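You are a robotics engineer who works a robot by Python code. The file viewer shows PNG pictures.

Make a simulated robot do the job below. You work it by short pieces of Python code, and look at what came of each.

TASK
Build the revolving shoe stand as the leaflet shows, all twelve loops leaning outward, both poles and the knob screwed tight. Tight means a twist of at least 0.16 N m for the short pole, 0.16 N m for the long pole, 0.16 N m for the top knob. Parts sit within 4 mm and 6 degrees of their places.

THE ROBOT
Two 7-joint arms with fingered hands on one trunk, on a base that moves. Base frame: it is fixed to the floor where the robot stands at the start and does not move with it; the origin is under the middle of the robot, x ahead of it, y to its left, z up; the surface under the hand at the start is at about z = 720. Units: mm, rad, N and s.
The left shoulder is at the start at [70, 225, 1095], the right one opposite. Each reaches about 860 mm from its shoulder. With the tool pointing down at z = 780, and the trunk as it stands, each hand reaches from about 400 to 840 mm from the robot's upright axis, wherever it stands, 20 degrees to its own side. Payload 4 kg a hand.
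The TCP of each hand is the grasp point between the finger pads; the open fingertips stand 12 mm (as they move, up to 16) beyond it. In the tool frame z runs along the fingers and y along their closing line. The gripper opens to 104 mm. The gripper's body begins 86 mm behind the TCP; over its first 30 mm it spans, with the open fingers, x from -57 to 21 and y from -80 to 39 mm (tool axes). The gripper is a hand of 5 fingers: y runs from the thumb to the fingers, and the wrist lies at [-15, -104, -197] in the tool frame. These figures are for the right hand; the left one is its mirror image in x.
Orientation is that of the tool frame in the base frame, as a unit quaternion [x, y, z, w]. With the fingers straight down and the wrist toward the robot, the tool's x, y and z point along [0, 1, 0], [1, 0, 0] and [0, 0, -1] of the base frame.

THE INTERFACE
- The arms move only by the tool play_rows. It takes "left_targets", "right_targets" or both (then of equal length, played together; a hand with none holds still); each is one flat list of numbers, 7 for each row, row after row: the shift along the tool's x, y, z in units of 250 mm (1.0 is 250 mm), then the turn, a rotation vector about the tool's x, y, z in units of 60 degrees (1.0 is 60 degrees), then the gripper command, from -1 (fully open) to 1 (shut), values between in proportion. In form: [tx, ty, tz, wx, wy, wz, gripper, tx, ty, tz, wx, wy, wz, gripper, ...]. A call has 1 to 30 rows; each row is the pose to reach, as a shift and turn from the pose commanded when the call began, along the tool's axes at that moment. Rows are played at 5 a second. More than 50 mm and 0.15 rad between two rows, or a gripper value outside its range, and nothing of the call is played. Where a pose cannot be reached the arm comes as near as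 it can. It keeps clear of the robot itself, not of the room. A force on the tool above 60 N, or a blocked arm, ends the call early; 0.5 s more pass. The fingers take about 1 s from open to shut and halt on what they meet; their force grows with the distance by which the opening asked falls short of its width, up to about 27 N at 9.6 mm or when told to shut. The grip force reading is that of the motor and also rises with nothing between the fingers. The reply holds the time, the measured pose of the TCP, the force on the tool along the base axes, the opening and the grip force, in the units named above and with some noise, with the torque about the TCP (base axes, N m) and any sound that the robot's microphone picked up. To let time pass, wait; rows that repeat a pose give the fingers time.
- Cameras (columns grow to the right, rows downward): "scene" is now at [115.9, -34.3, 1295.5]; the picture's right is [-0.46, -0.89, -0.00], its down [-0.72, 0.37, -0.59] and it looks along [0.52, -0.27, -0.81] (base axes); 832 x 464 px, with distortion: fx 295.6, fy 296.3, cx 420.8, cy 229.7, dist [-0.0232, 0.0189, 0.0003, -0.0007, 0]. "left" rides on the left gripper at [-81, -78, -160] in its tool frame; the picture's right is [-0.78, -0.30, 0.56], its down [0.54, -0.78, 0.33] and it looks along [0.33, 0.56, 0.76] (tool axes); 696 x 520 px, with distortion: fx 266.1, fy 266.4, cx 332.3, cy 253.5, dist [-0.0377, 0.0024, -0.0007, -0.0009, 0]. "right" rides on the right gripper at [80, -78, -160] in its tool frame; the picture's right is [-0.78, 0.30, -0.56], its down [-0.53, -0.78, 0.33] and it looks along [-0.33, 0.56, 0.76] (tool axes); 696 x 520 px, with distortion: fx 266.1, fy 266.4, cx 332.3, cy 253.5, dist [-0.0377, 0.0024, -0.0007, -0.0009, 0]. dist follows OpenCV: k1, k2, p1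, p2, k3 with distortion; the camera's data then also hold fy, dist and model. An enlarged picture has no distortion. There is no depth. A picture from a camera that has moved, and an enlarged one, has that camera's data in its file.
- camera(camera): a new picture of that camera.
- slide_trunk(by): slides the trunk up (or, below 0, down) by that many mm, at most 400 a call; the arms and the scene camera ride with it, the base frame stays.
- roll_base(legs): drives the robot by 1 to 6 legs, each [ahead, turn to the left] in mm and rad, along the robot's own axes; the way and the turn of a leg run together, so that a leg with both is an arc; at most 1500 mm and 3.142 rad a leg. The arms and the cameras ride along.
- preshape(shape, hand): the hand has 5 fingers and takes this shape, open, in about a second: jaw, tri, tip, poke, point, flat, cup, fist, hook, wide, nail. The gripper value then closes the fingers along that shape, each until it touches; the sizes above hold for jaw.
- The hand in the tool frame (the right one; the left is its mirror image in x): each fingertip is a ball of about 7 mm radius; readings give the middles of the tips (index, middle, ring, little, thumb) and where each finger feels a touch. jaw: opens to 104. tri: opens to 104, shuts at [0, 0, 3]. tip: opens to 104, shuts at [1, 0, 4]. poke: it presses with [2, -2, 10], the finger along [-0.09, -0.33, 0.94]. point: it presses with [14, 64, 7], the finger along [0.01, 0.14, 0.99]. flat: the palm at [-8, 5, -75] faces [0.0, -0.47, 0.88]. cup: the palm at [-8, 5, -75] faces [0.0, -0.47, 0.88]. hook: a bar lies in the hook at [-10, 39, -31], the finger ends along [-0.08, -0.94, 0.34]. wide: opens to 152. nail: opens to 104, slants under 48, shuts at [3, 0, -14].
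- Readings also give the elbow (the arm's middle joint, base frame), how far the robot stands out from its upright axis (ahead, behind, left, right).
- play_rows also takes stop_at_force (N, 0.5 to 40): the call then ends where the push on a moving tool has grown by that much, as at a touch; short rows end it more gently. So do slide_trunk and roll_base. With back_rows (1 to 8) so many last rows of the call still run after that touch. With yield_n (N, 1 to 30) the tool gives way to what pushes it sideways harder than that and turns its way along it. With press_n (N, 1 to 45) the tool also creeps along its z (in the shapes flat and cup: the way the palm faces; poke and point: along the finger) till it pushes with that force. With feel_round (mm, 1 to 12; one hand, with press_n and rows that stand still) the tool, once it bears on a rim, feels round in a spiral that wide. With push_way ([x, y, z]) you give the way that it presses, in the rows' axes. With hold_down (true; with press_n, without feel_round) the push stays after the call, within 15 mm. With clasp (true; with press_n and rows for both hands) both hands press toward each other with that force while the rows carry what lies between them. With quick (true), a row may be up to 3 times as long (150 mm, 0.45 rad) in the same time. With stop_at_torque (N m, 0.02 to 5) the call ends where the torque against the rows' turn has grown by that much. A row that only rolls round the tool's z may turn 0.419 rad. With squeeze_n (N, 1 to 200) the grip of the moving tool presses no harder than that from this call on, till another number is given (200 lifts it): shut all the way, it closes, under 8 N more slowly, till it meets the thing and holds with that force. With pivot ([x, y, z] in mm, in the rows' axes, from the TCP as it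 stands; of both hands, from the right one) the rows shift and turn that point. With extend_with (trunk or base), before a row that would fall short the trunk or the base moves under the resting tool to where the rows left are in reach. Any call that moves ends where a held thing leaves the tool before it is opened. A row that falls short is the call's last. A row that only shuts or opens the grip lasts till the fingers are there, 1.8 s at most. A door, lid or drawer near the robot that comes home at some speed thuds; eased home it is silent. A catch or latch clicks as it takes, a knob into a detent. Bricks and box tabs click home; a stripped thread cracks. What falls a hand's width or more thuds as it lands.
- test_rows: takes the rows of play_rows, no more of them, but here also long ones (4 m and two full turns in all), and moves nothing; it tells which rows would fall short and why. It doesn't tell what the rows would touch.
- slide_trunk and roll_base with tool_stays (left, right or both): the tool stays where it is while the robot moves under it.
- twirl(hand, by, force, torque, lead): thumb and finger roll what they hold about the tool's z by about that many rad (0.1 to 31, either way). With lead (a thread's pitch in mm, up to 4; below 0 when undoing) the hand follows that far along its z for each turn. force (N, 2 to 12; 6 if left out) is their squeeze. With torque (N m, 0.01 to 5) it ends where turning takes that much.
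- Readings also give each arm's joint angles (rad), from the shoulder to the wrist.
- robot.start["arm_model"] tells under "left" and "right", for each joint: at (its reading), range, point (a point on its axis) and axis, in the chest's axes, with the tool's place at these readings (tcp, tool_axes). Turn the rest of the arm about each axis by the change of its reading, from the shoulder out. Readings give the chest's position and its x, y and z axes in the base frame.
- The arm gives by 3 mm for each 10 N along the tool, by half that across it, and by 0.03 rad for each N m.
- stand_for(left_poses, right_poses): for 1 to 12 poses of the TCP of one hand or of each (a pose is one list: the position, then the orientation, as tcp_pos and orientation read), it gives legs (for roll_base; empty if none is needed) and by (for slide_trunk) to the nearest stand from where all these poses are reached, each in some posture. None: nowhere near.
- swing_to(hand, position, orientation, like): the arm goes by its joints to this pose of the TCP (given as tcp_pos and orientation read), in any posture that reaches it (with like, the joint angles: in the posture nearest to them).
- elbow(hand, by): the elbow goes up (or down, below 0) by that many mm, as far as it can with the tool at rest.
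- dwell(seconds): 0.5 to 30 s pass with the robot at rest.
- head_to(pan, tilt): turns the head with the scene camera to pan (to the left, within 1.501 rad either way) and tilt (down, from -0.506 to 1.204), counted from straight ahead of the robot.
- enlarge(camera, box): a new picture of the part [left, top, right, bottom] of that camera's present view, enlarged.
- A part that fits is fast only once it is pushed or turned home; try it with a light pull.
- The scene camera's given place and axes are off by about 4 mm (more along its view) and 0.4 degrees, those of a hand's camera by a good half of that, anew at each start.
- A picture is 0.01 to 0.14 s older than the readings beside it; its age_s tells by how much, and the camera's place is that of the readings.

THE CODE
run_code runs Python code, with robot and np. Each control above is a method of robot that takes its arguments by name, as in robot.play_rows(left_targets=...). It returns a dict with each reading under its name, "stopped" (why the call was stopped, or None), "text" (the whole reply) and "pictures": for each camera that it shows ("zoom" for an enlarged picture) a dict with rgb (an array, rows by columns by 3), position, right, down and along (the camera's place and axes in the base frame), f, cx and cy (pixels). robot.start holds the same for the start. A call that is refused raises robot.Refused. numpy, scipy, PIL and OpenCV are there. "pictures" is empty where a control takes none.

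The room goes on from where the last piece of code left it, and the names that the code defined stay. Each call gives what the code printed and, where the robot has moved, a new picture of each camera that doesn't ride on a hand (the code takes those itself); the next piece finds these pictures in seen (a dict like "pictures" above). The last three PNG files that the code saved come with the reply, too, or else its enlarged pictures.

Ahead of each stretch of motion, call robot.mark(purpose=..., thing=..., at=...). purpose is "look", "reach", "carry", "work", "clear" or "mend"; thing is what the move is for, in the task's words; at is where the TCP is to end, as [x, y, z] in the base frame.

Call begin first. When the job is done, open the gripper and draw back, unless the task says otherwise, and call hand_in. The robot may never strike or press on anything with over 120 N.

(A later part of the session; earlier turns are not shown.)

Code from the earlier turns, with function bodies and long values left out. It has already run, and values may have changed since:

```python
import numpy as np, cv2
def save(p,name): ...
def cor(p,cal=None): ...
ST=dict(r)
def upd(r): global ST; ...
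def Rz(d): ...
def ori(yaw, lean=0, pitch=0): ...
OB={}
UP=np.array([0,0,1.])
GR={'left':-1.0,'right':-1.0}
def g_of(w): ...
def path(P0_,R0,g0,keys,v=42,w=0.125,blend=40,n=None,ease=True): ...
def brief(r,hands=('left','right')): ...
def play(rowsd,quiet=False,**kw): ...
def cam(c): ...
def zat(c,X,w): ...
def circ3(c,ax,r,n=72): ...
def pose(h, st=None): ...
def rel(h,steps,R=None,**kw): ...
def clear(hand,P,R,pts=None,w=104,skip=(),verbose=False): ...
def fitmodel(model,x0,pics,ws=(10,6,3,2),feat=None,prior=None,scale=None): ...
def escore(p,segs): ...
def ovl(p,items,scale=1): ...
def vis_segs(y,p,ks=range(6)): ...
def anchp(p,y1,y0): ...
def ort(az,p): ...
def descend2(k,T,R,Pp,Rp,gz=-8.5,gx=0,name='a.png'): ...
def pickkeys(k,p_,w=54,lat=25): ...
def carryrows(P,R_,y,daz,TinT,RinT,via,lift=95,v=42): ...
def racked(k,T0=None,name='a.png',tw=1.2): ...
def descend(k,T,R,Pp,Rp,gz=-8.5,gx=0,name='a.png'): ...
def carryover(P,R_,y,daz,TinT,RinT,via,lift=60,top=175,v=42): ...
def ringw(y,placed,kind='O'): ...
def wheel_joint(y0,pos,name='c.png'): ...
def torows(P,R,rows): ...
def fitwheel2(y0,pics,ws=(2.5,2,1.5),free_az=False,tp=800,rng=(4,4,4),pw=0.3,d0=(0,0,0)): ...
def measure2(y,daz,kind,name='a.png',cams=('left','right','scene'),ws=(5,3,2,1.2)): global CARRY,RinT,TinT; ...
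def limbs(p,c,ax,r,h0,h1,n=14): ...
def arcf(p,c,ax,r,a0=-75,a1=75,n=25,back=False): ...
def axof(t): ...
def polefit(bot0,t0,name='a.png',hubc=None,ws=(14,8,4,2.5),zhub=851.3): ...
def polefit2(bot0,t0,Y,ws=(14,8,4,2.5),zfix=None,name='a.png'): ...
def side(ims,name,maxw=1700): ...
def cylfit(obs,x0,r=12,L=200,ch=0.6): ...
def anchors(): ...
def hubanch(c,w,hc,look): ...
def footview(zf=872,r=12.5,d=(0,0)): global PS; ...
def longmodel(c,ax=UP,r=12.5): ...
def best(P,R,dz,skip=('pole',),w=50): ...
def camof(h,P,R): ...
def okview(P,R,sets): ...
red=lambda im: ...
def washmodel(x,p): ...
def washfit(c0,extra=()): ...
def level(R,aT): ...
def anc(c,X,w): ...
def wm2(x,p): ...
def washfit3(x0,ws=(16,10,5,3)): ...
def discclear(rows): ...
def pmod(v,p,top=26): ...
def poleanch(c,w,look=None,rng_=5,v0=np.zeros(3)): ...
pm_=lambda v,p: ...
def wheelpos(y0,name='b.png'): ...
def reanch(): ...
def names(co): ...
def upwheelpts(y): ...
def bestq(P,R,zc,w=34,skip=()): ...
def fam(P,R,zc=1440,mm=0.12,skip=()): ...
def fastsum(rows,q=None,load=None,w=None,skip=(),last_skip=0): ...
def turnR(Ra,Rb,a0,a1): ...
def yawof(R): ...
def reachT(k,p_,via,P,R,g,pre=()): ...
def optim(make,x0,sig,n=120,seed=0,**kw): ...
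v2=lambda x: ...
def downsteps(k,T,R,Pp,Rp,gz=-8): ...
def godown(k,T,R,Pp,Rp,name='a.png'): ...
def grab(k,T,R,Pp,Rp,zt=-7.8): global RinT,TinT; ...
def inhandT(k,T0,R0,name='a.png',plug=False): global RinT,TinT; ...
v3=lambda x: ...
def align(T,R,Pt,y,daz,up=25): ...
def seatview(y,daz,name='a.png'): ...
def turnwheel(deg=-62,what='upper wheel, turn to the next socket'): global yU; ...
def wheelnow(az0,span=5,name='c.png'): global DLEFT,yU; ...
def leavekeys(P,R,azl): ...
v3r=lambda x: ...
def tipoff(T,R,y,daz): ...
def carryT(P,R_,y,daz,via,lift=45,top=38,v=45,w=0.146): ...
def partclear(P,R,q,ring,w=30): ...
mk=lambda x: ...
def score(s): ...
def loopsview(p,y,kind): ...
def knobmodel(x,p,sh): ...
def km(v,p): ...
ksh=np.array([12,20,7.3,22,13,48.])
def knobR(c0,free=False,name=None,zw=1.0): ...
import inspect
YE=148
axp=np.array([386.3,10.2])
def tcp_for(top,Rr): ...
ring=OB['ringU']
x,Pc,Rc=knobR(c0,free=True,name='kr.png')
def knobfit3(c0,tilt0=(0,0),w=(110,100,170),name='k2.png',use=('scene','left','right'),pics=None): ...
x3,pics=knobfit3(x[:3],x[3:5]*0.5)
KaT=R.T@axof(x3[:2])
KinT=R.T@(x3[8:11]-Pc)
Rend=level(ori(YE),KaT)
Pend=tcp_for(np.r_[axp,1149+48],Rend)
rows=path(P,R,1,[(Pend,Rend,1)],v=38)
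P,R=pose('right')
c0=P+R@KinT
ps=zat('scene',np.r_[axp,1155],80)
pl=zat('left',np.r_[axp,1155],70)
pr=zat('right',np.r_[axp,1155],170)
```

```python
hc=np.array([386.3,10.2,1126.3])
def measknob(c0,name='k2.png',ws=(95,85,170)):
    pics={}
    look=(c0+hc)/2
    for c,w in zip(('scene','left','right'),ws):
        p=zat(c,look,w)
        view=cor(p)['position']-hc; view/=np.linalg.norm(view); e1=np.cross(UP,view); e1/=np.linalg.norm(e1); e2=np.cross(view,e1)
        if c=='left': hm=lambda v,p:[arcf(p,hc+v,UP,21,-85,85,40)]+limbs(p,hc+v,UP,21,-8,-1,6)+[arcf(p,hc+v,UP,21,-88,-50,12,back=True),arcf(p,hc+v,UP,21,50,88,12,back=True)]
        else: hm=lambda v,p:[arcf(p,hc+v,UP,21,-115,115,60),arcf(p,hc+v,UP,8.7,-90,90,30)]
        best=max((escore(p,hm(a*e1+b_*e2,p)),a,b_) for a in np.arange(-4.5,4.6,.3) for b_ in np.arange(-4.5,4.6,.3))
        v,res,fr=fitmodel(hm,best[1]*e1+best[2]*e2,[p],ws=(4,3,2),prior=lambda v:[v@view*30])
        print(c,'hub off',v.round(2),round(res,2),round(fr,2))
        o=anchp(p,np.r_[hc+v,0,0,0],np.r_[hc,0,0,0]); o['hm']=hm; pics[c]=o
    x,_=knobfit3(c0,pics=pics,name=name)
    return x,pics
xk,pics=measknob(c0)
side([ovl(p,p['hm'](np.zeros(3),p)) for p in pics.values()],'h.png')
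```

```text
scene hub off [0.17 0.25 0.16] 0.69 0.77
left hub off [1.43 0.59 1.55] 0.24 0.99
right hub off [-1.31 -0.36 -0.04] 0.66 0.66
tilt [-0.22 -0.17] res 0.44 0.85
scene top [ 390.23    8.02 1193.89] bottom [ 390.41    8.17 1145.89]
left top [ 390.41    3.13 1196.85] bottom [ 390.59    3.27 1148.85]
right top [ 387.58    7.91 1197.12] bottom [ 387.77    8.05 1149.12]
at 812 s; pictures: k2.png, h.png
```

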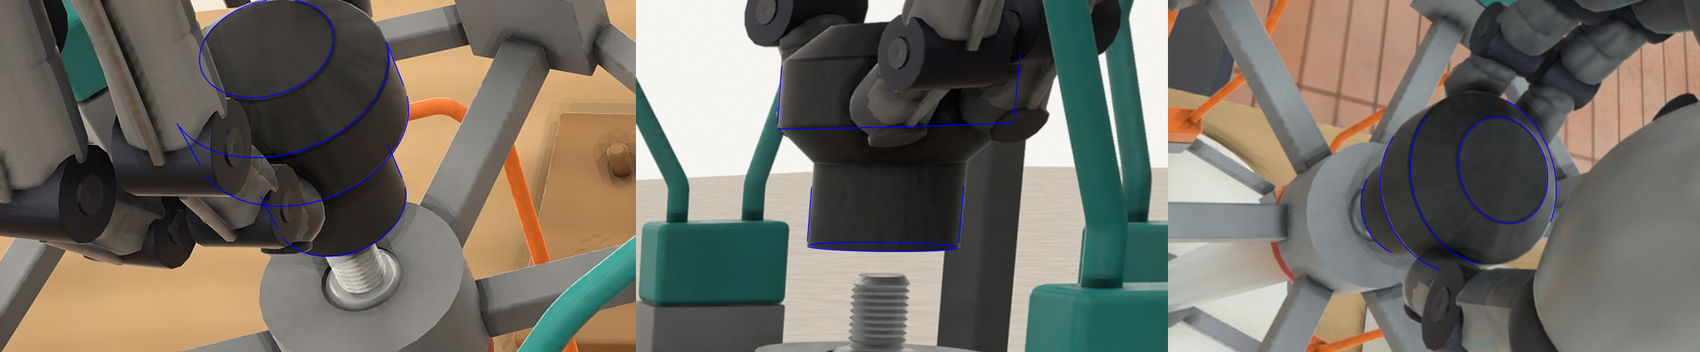

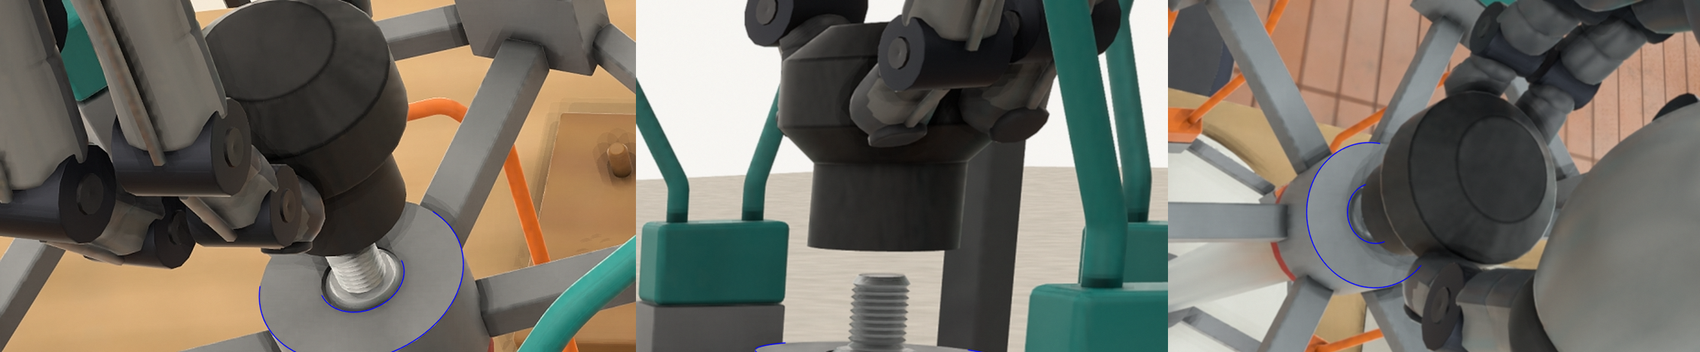

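```python
def tri_rays(os_,Xs,ws=None):
    A=np.zeros((3,3)); b=np.zeros(3)
    for i,(o,X) in enumerate(zip(os_,Xs)):
        d=(X-o)/np.linalg.norm(X-o); M=(np.eye(3)-np.outer(d,d))*(1 if ws is None else ws[i]); A+=M; b+=M@X
    Y=np.linalg.solve(A,b)
    return Y,[round(float(np.linalg.norm(np.cross((X-o)/np.linalg.norm(X-o),Y-o))),2) for o,X in zip(os_,Xs)]
def knobres(xk,pics):
    os_=[cor(p)['position'] for p in pics.values()]
    B,e=tri_rays(os_,[xk[2+3*i:5+3*i]-axof(xk[:2])*48 for i in range(3)])
    T,e2=tri_rays(os_,[xk[2+3*i:5+3*i] for i in range(3)])
    print('bottom',B.round(2),e,'top',T.round(2),e2); return B,T
B,T=knobres(xk,pics)
# stud: limbs in left + neck ring in scene
def studm(v,p):
    c=np.r_[v,1126.3]
    if p['src']=='left': return limbs(p,c,UP,4.7,3,14,24)
    return [arcf(p,c+UP*0.7,UP,7.2,-100,100,30)]+limbs(p,c,UP,4.7,3,10,12)
v,res,fr=fitmodel(studm,hc[:2],[pics['scene'],pics['left']],ws=(6,4,3)); print('stud',v.round(2),res,fr)
side([ovl(pics[n],studm(v,pics[n])+[circ3(B,UP,13),circ3(B,UP,5.2)],2)[300:,400:1300] for n in('scene','left')],'h.png')
```

```text
bottom [ 387.76    7.92 1149.19] [0.19, 0.12, 0.08] top [ 387.53    7.9  1196.69] [0.26, 0.08, 0.25]
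stud [386.07  10.11] 0.8264697612663008 0.5465116279069767
at 812 s; pictures: h.png
```

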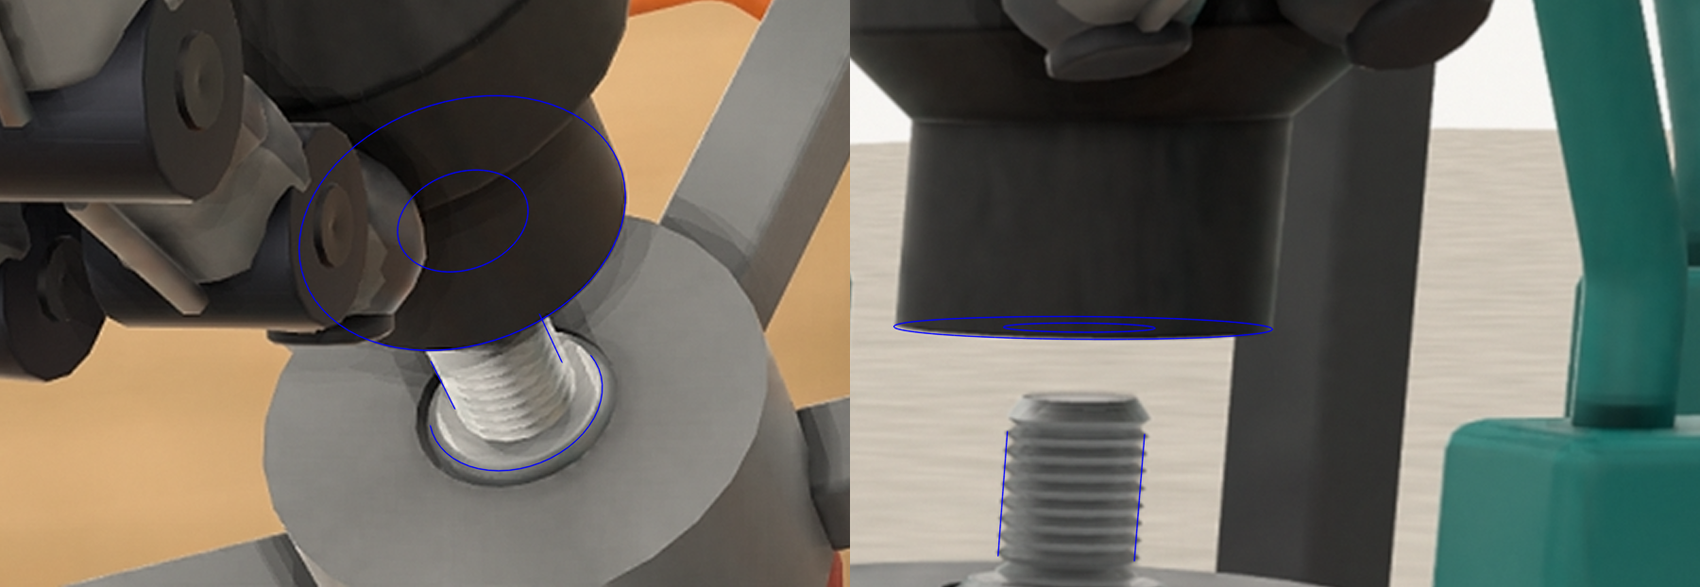

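```python
stud=np.r_[v]
d=np.r_[stud-B[:2],-2.8]
r=rel('right',[(d*0.6,1),(d,1),(d,1)])
xk,pics=measknob(np.r_[stud,B[2]-2.8+48]); B,T=knobres(xk,pics)
v,res,fr=fitmodel(studm,hc[:2],[pics['scene'],pics['left']],ws=(6,4,3)); print('stud',v.round(2),res,fr)
side([ovl(pics[n],studm(v,pics[n])+[circ3(B,UP,13),circ3(B,UP,5.2)],2)[300:,400:1300] for n in('scene','left')],'h.png')
```

```text
! right joints allow a turn about the tool's z of: [4.363, -1.92]
right t 812.3 [ 383.9    12.26 1184.12] yaw 148.1 z [0.003, -0.018, -1.0] F [0.1, 0.4, -0.1] T [0.02, 0.02, 0.01] w 32.4 f 9.5 
    q [1.48, 0.269, -1.075, 1.628, 2.119, -1.782, -1.03] elb [394.0, -291.4, 1243.5] chest [0.5, 0.4, 1261.9]
    right_touch [[7.6, 17.3, 4.7], [-7.1, 16.4, 3.7], None, None, [-0.4, -20.8, 2.8]]
    right joints allow a turn about the tool's z of [4.363, -1.92]
scene hub off [0.14 0.21 0.13] 0.62 0.77
left hub off [1.37 0.53 1.69] 0.25 0.97
right hub off [-2.46  0.73  0.59] 0.58 0.81
tilt [-0.25 -0.1 ] res 0.52 0.78
scene top [ 388.23   10.44 1191.39] bottom [ 388.44   10.53 1143.39]
left top [ 388.33    5.16 1194.65] bottom [ 388.54    5.24 1146.65]
right top [ 385.32   10.44 1194.34] bottom [ 385.53   10.52 1146.34]
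bottom [ 385.56   10.15 1147.01] [0.17, 0.14, 0.04] top [ 385.33   10.18 1194.45] [0.19, 0.06, 0.15]
stud [386.    10.27] 1.0000267832694785 0.5
at 812 s; pictures: scene, k2.png, h.png
```

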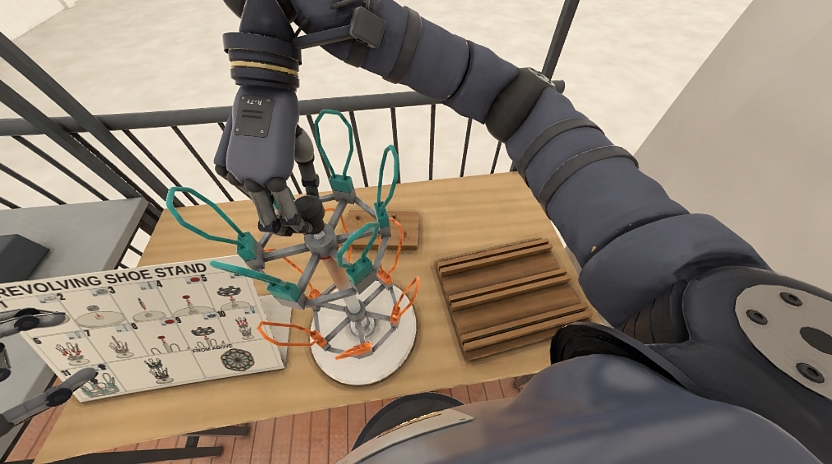

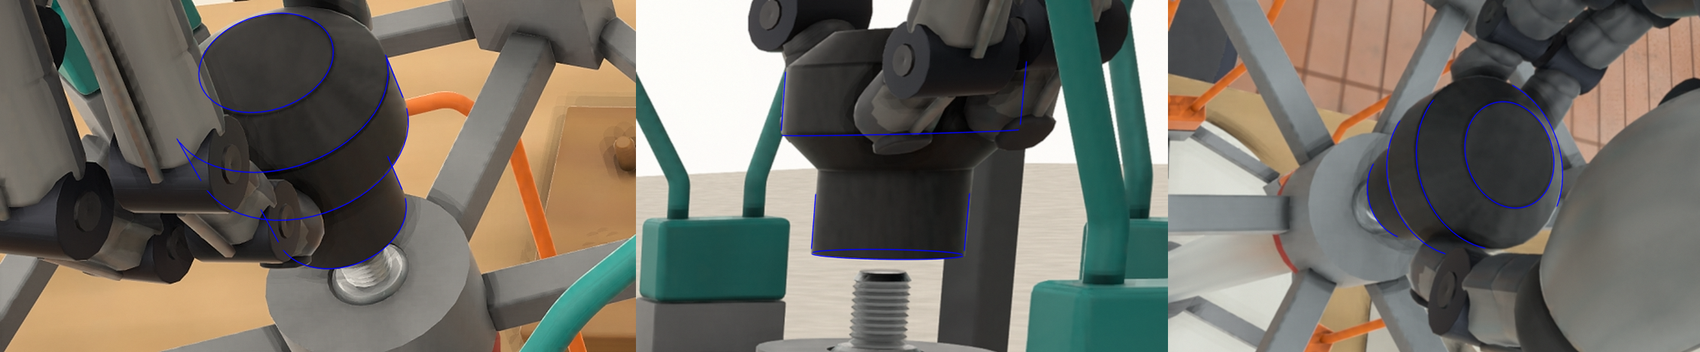

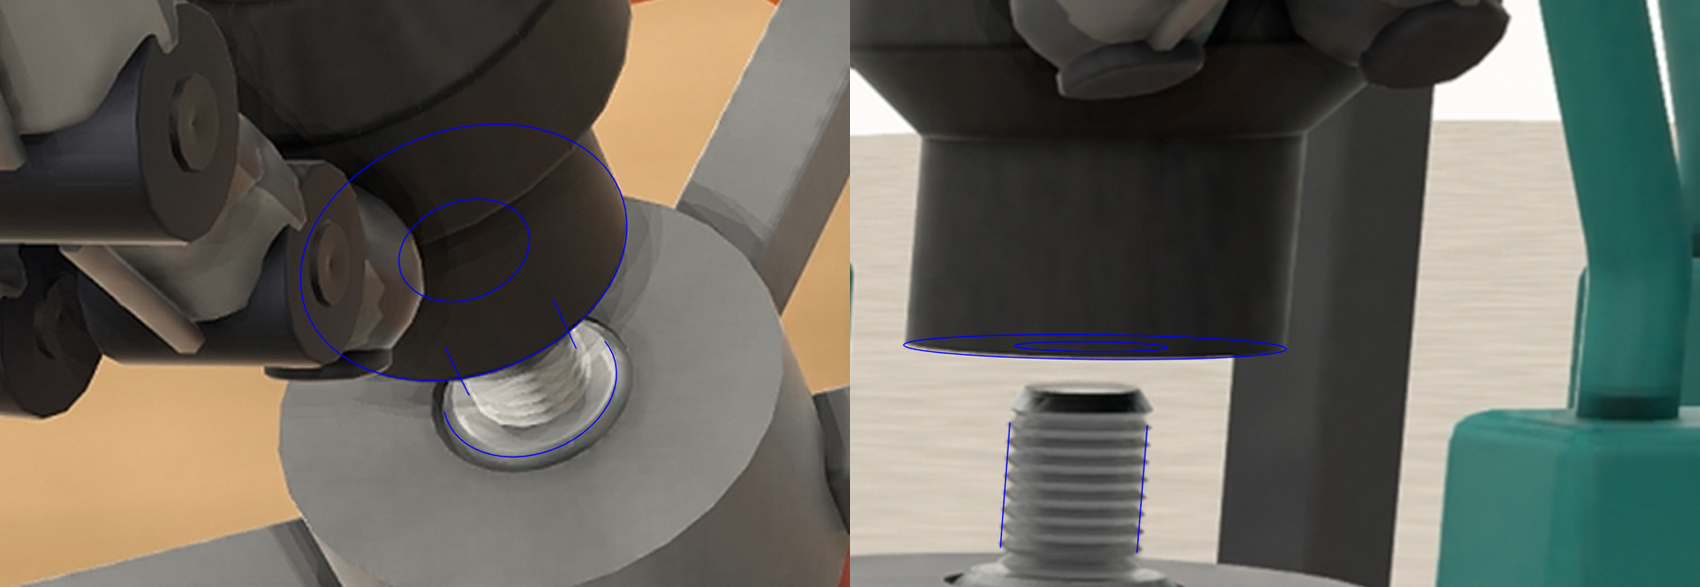

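```python
steps=[((0.4,0.1,-z),1) for z in (1.5,3,5,7,9,11,12.5,14,15.5)]
r=rel('right',steps,stop_at_force=3)
def gapview(name='g.png',w=70):
    pl=zat('left',np.r_[axp,1150],w); ps=zat('scene',np.r_[axp,1150],90); side([ps['rgb'],pl['rgb']],name); return pl
pl=gapview()
```

```text
STOPPED: stopped in row 9 (right hand): the force on the tool changed by as much as was asked; the commanded pose now lies on the row's line, as far along as the tool got
  ! right joints allow a turn about the tool's z of: [4.363, -1.92]
  ! stopped in row 9 (right hand): the force on the tool changed by as much as was asked; the commanded pose now lies on the row's line, as far along as the tool got
right t 814.9 [ 384.84   11.98 1169.77] yaw 148.0 z [0.002, -0.017, -1.0] F [0.0, 0.3, 0.7] T [0.04, 0.0, -0.03] w 31.1 f 11.7 
    q [1.452, 0.278, -1.086, 1.642, 2.094, -1.772, -1.042] elb [397.2, -295.2, 1232.9] chest [0.5, 0.3, 1261.9]
    right_touch [[7.5, 16.8, 3.7], [-7.5, 15.9, 3.0], None, None, [-1.0, -20.7, 3.6]]
    right joints allow a turn about the tool's z of [4.363, -1.92]
at 815 s; pictures: scene, g.png
```

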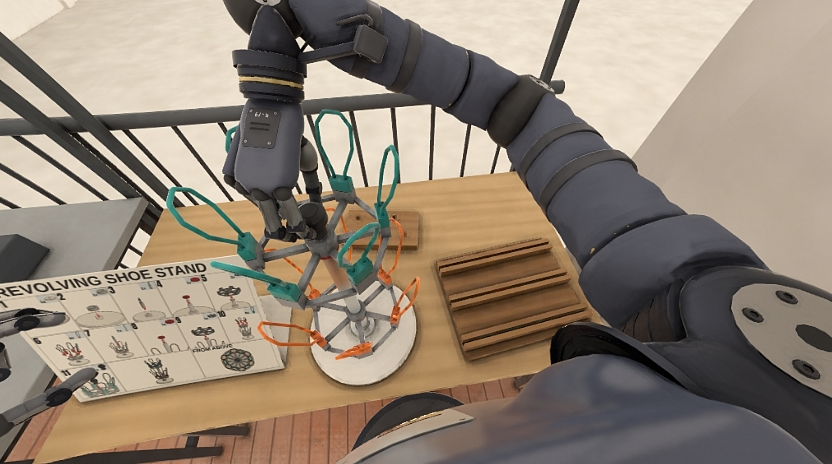

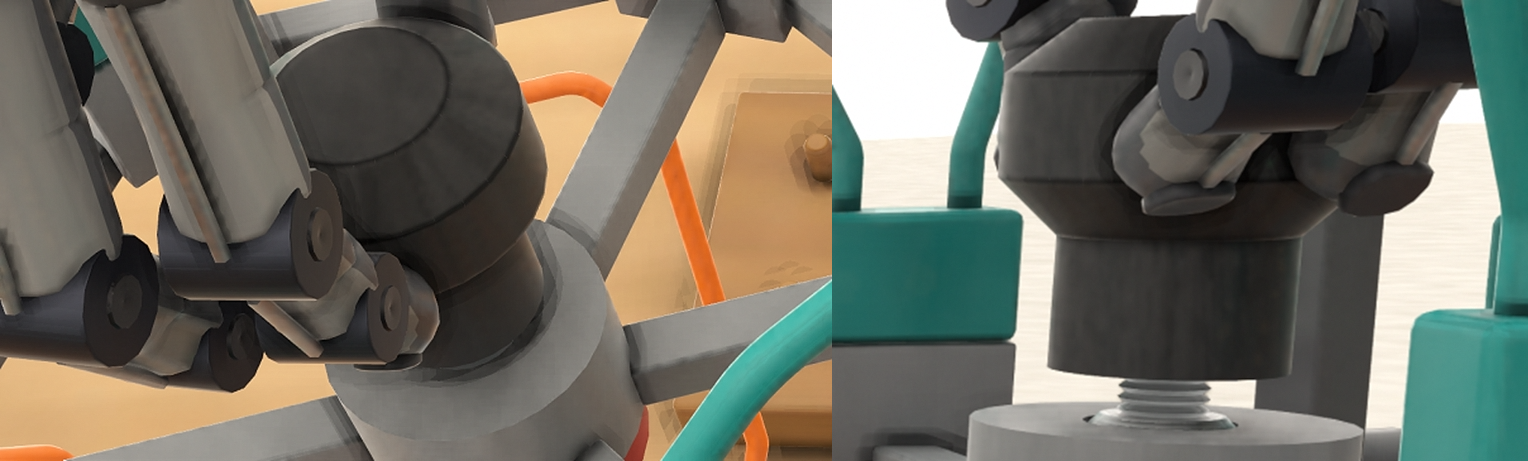

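```python
import types
fn=[k for k,v in globals().items() if isinstance(v,types.FunctionType)]
print(fn)
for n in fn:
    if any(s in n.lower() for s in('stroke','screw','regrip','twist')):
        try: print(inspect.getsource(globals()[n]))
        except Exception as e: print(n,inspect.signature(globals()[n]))
def gapm(z0,name=None):
    p=zat('left',np.r_[axp,1140],60)
    view=cor(p)['position']-hc; view/=np.linalg.norm(view); e1=np.cross(UP,view); e1/=np.linalg.norm(e1); e2=np.cross(view,e1)
    hm=lambda v,p:[arcf(p,hc+v,UP,21,-85,85,40)]+limbs(p,hc+v,UP,21,-8,-1,6)
    best=max((escore(p,hm(a*e1+b_*e2,p)),a,b_) for a in np.arange(-3,3.1,.2) for b_ in np.arange(0,3.1,.15))
    v,res,fr=fitmodel(hm,best[1]*e1+best[2]*e2,[p],ws=(4,3,2),prior=lambda v:[v@view*30])
    p=anchp(p,np.r_[hc+v,0,0,0],np.r_[hc,0,0,0])
    def km(x,p):
        c=np.r_[stud,0]+e1*x[0]+UP*x[1]
        return [arcf(p,c,UP,13,-80,80)]+limbs(p,c,UP,13,1,12,10)
    best=max((escore(p,km([a,z],p)),a,z) for a in np.arange(-1.5,1.6,.25) for z in np.arange(z0-2,z0+2,.1))
    x,res2,fr2=fitmodel(km,best[1:],[p],ws=(4,3,2))
    print('hub',v.round(2),round(fr,2),'knob lateral %.2f bottom z %.2f'%tuple(x),round(fr2,2))
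    if name: side([p['rgb'],ovl(p,km(x,p)+hm(np.zeros(3),p))],name)
    return x[1]
zb=gapm(1132,'g.png')
```

```text
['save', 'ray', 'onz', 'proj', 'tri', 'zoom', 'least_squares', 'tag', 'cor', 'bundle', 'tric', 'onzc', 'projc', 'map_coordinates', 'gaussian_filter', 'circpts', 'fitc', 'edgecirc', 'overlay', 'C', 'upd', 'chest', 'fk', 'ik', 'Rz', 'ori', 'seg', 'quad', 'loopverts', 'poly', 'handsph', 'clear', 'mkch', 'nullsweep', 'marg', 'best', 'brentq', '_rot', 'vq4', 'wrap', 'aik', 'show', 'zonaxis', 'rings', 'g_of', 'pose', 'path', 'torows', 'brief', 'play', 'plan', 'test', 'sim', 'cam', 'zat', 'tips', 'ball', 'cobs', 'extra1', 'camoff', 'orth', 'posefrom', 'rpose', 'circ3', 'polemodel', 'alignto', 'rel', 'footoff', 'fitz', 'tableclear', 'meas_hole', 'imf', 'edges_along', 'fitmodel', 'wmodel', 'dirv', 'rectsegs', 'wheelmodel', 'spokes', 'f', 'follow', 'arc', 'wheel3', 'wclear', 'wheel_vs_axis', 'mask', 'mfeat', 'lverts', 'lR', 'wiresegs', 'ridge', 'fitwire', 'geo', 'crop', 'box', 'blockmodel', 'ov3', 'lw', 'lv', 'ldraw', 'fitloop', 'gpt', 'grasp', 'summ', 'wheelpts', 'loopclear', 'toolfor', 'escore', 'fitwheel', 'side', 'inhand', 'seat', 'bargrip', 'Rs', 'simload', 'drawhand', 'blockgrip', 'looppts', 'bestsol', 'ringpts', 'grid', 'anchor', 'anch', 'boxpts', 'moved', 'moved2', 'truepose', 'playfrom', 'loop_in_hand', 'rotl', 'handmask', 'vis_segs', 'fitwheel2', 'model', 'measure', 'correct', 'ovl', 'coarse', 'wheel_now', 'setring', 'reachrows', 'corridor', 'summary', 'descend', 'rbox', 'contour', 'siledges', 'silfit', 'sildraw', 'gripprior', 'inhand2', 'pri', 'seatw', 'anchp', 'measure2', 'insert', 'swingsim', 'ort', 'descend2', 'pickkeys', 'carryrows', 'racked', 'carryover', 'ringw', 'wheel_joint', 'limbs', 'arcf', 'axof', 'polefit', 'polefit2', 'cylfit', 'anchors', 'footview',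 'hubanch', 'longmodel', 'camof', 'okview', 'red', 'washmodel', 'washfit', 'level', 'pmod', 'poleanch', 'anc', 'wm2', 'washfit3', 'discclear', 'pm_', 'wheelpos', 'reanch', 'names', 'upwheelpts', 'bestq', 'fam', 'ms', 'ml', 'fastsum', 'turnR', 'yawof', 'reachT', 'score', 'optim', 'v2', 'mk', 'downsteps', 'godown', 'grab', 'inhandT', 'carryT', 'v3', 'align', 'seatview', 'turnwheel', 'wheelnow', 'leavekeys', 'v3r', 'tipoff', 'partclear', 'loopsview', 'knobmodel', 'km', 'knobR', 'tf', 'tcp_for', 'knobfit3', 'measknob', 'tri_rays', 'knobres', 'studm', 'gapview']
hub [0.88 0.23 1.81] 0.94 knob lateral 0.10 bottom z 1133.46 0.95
at 815 s; pictures: g.png
```

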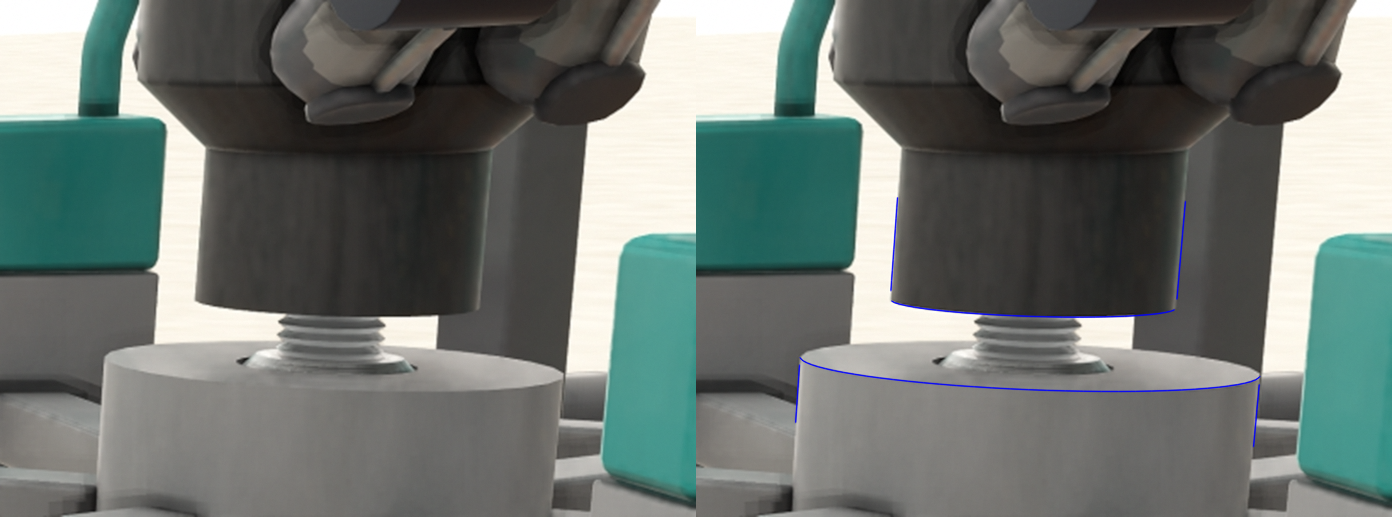

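```python
robot.mark(purpose='work',thing='top knob',at=[386,10,1164])
P,R=pose('right'); off=-(R@KinT); off[2]=0
angs=np.cumsum([0.06,0.11]+[0.14]*9+[0.1,0.05])
steps=[(Rz(-np.degrees(a))@off-off-UP*1.5*a/(2*np.pi),1,(0,0,-a)) for a in angs]
r=rel('right',steps,press_n=2.5,stop_at_torque=0.12)
zb=gapm(1133,'g.png')
```

```text
! right joints allow a turn about the tool's z of: [2.793, -3.491]
right t 818.0 [ 386.25   10.63 1169.44] yaw 57.8 z [-0.012, 0.002, -1.0] F [4.5, -1.1, 1.2] T [0.01, -0.02, 0.08] w 32.4 f 14.0 
    q [1.559, 0.553, -1.173, 2.213, 1.407, -1.379, 0.677] elb [362.9, -379.1, 1263.4] chest [0.2, -1.1, 1261.1]
    right_touch [[7.8, 17.2, 4.5], [-7.1, 15.8, 3.3], None, None, [-1.0, -20.6, 3.3]]
    right joints allow a turn about the tool's z of [2.793, -3.491]
hub [1.93 0.86 1.63] 0.9 knob lateral 0.15 bottom z 1133.17 0.98
at 818 s; pictures: scene, g.png
```

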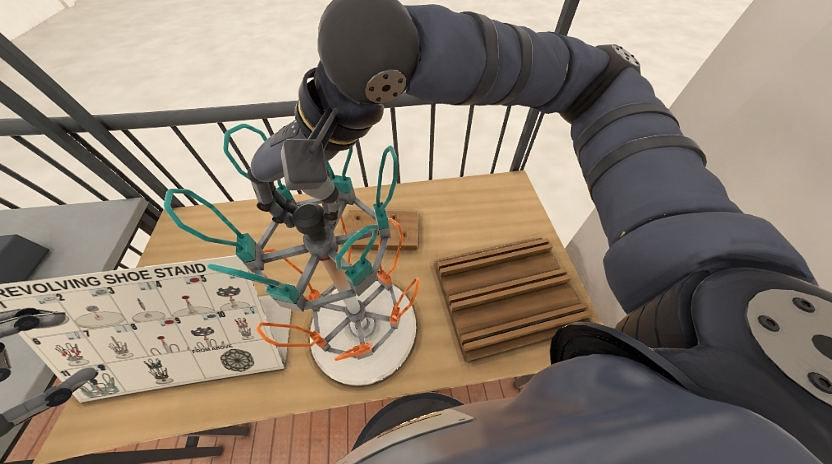

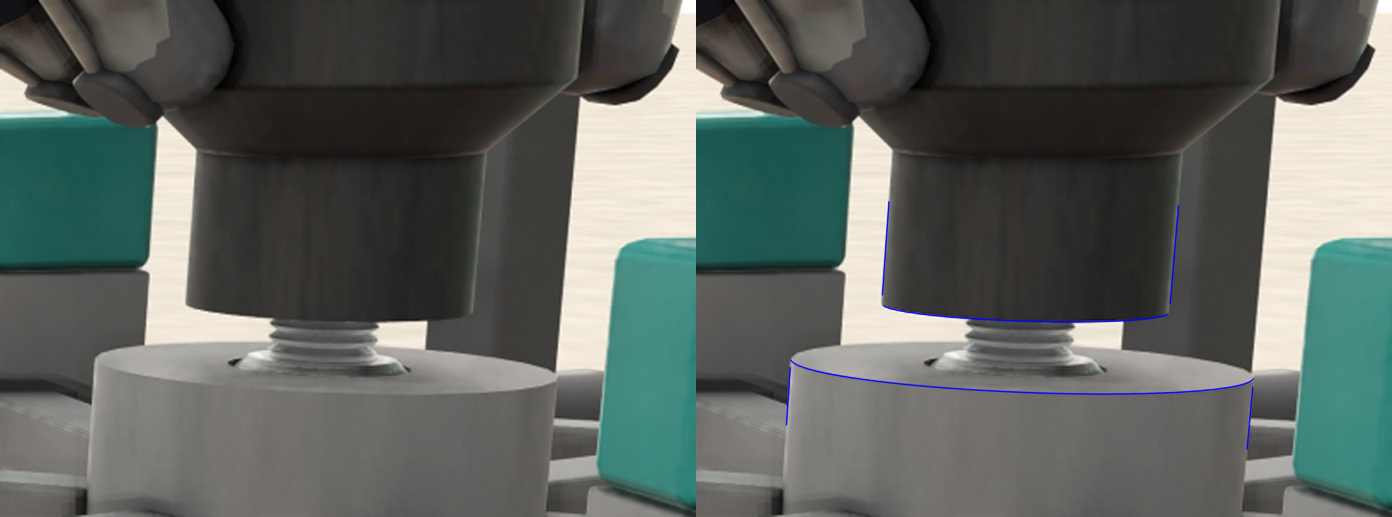

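```python
P,R=pose('right'); q=np.array(ST['right_joint angles'])
print(partclear(P,R,q,ring,104)[1], clear('right',P,R,None,104,skip=[k for k in OB if 'pole' in k]))
print(list(OB))
for k in OB:
    v=np.array(OB[k]); print(k,v.shape,v.min(0).round(),v.max(0).round())
```

```text
{'wrist': 47, 'body': 56, 'thumb': 26, 'finger': 21, 'cam': 64, 'fore': 67, 'elbz': 1265} [(21, 'ringU', 'finger'), (39, 'wheelU', 'finger'), (151, 'ring', 'finger')]
['leaflet', 'rail', 'knob', 'strut', 'wall', 'railT', 'railM', 'railF', 'disc', 'ring', 'pole', 'wheelU', 'ringU']
leaflet (1333, 3) [367. 168. 721.] [619. 618. 984.]
rail (132, 3) [ 746. -758.  998.] [1075.  520.  998.]
knob (48, 3) [ 650. -192.  760.] [ 686. -156.  788.]
strut (1161, 3) [513. 158. 722.] [659. 578. 984.]
wall (2254, 3) [-524. -670.  700.] [ 405. -429. 1600.]
railT (2241, 3) [ 179. -522.  738.] [ 263. -193.  759.]
railM (2241, 3) [ 281. -538.  738.] [ 365. -209.  759.]
railF (2241, 3) [ 381. -554.  738.] [ 465. -225.  759.]
disc (1470, 3) [ 262. -114.  736.] [510. 134. 736.]
ring (774, 3) [ 250. -119.  852.] [ 523.  138. 1022.]
pole (37, 3) [386.  10. 853.] [ 386.   10. 1141.]
wheelU (564, 3) [ 294.  -86. 1105.] [ 478.  106. 1126.]
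ringU (642, 3) [ 275. -108. 1127.] [ 500.  129. 1243.]
at 818 s; pictures: none, as the robot has not moved
```

```python
g1=g_of(66)
r=rel('right',[((0,0,0),g_of(48)),((1,0,1),g1),((2,0,10),g1),((2,0,22),g_of(84)),((2,0,28),g_of(100))])
r=upd(robot.preshape(shape='tip',hand='right')); GR['right']=-1; brief(r,['right']); print(ST['right_fingertips'])
zb=gapm(1133,'g.png')
x,Pc,Rc=knobR(np.r_[stud,zb+48],name='kr.png')
```

```text
! right joints allow a turn about the tool's z of: [2.793, -3.316]
right t 821.7 [ 385.75   12.58 1194.47] yaw 57.8 z [-0.013, 0.002, -1.0] F [-0.1, -0.2, -0.4] T [0.0, 0.02, 0.03] w 95.5 f 0.1 
    q [1.606, 0.536, -1.133, 2.176, 1.471, -1.412, 0.668] elb [365.5, -374.7, 1281.4] chest [-0.8, 0.4, 1261.1]
    right joints allow a turn about the tool's z of [2.793, -3.316]
right t 822.6 [ 385.91   12.32 1194.48] yaw 57.7 z [-0.013, 0.002, -1.0] F [0.0, -0.6, 0.1] T [0.02, -0.03, 0.03] w 98.2 f 0.1 
    q [1.606, 0.538, -1.133, 2.176, 1.471, -1.412, 0.668] elb [365.5, -374.7, 1281.4] chest [-0.8, 0.4, 1261.1]
[[1.2, 58.4, 2.6], [-9.3, -2.9, -42.6], [-25.1, -7.1, -55.2], [-36.0, -8.4, -61.9], [-0.1, -59.4, 1.5]]
hub [1.69 0.66 2.01] 1.0 knob lateral 0.08 bottom z 1133.11 0.95
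knob [ 386.26    9.55 1182.49] [1.5 0.9] 0.47 0.81 in tool [-1.41 -1.63 11.45]
at 823 s; pictures: scene, g.png, kr.png
```

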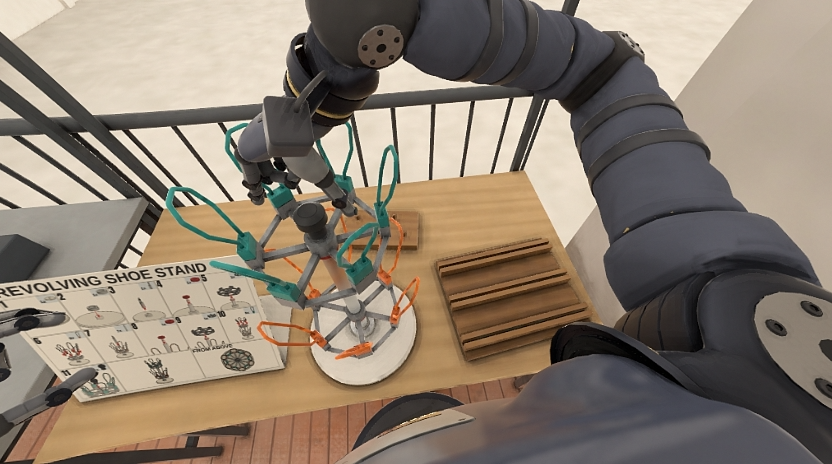

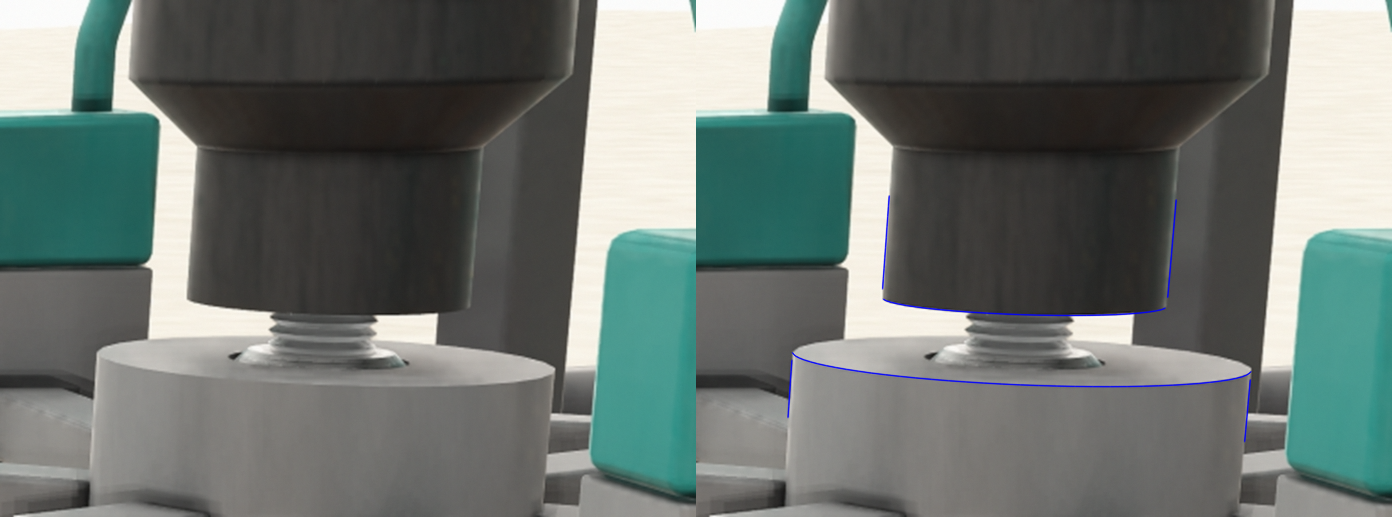

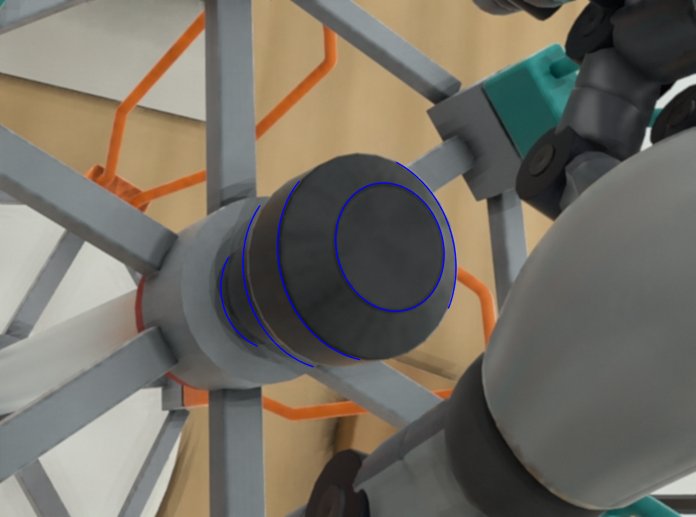

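```python
P,R=pose('right'); dT=np.array([-0.8,-2.6,20.4]); d=R@dT
rv=np.cross(R[:,2],-UP)
r=rel('right',[(d*[.6,.6,.25],g_of(88),rv*.4),(d*[1,1,.6],g_of(72),rv*.8),(d*[1,1,.9],g_of(58),rv),(d,g_of(50),rv),(d,g_of(50),rv)])
print(ST['right_fingertips'])
x,Pc,Rc=knobR(np.r_[stud,zb+48],name='kr.png')
pl=zat('left',np.r_[stud,1165],80); ps=zat('scene',np.r_[stud,1165],100); side([ps['rgb'],pl['rgb']],'g.png')
```

```text
! right joints allow a turn about the tool's z of: [2.793, -3.491]
right t 824.1 [ 384.7     9.45 1173.79] yaw 57.7 z [-0.003, -0.001, -1.0] F [-0.9, -0.4, -1.3] T [0.0, -0.01, 0.0] w 50.8 f 6.3 
    q [1.566, 0.553, -1.161, 2.215, 1.415, -1.391, 0.675] elb [366.0, -378.2, 1269.8] chest [-0.8, 0.4, 1261.1]
    right joints allow a turn about the tool's z of [2.793, -3.491]
[[0.6, 31.7, 4.2], [-9.2, -2.6, -46.5], [-25.1, -6.7, -55.5], [-36.0, -7.3, -61.6], [0.3, -31.9, 3.1]]
knob [ 385.65    8.71 1182.91] [0.8 0.7] 0.53 0.75 in tool [-0.84  0.55 -9.32]
at 824 s; pictures: scene, kr.png, g.png
```

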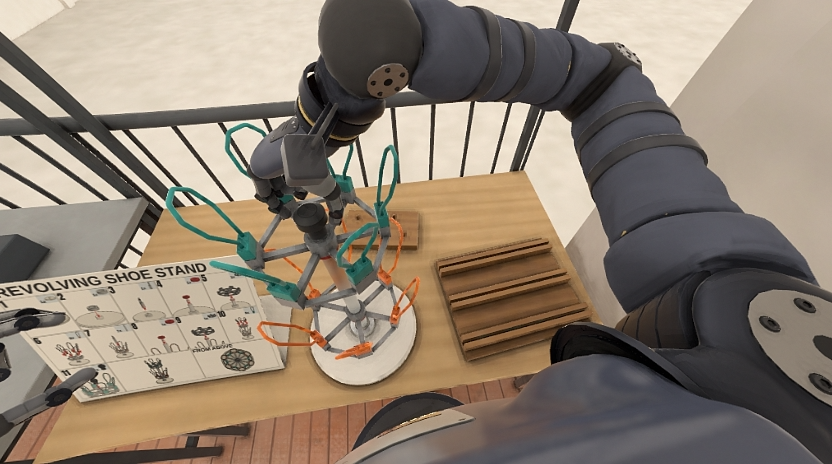

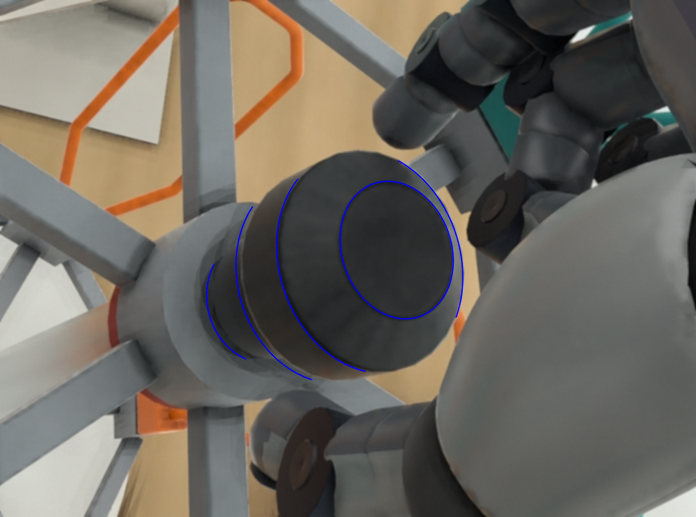

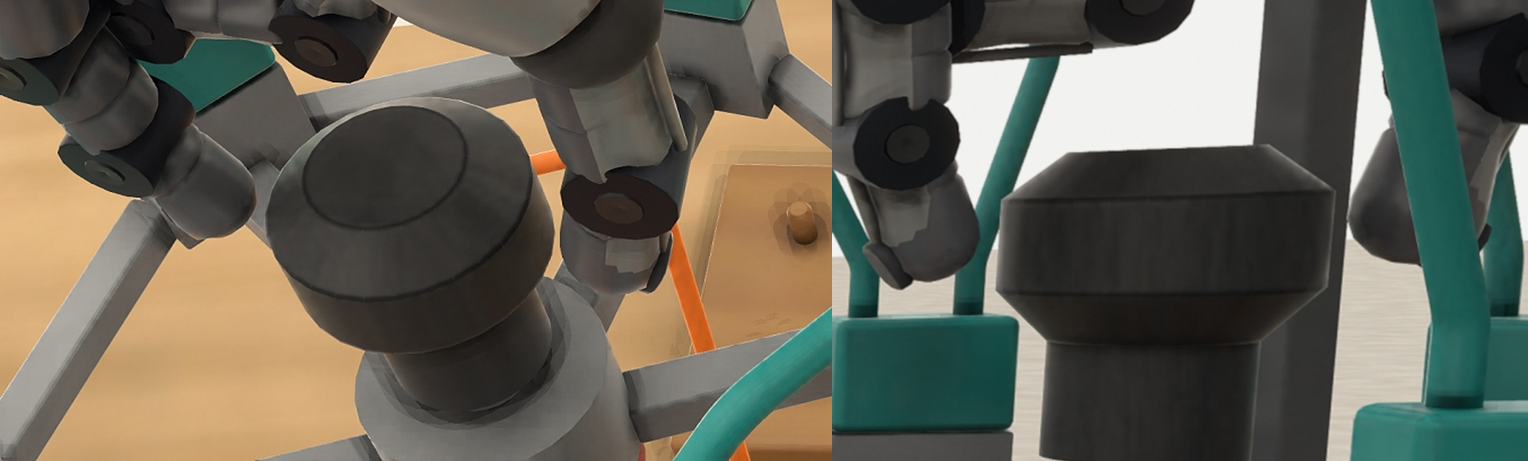

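```python
t0=ST['clock']
r=upd(robot.twirl(hand='right',by=9,force=6,torque=0.1,lead=1.5)); brief(r,['right']); print(r['clock']-t0)
zb=gapm(1131.5,'g.png')
```

```text
! fingers rolled: 9.006
  ! strokes: 14
right t 854.5 [ 384.68    9.71 1172.13] yaw 57.7 z [-0.004, -0.0, -1.0] F [0.9, 0.1, 0.7] T [-0.01, 0.0, -0.03] w 36.9 f 0.1 
    q [1.562, 0.553, -1.164, 2.215, 1.41, -1.389, 0.675] elb [366.6, -377.9, 1269.3] chest [-0.8, 0.4, 1261.1]
    right_mean force [0.08, 0.42, 0.16]
30.399999999999977
hub [1.61 0.61 2.05] 1.0 knob lateral 0.06 bottom z 1130.29 0.87
at 855 s; pictures: scene, g.png
```

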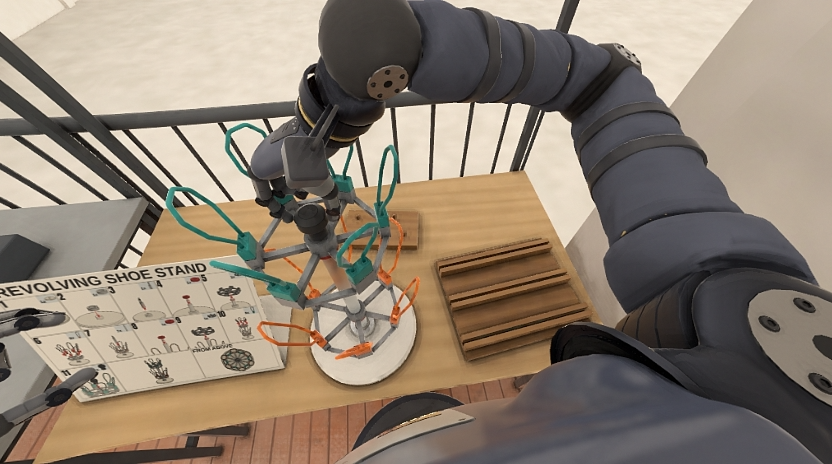

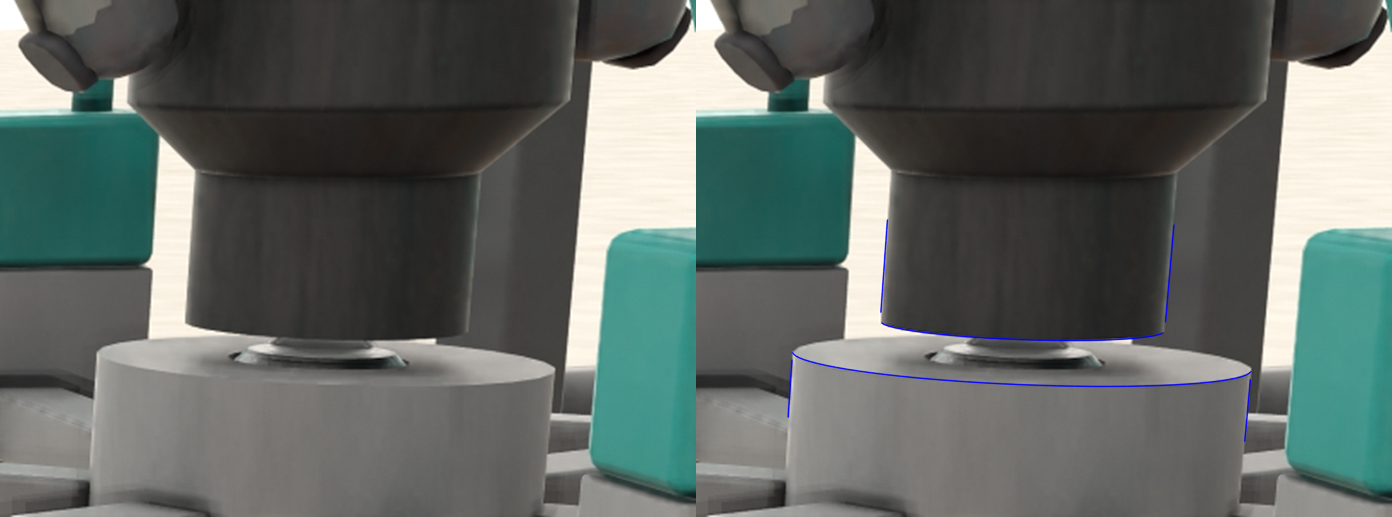

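```python
t0=ST['clock']
r=upd(robot.twirl(hand='right',by=13,force=6,torque=0.08,lead=2.3)); brief(r,['right']); print(r['clock']-t0)
zb=gapm(1128,'g.png')
```

```text
STOPPED: the twist at the wrist rose to the torque asked for
  ! fingers rolled: 8.727
  ! strokes: 12
  ! stopped: the twist at the wrist rose to the torque asked for
right t 881.0 [ 384.73   10.19 1168.92] yaw 57.8 z [-0.003, 0.0, -1.0] F [-0.3, 0.0, 0.5] T [-0.02, -0.02, 0.04] w 44.4 f 0.0 
    q [1.555, 0.555, -1.168, 2.22, 1.403, -1.386, 0.677] elb [365.1, -381.5, 1263.7] chest [-1.0, 0.3, 1261.1]
    right_mean force [-0.21, -0.47, -0.06]
26.5
hub [1.51 0.56 2.02] 0.94 knob lateral 0.03 bottom z 1126.09 0.86
at 881 s; pictures: scene, g.png
```

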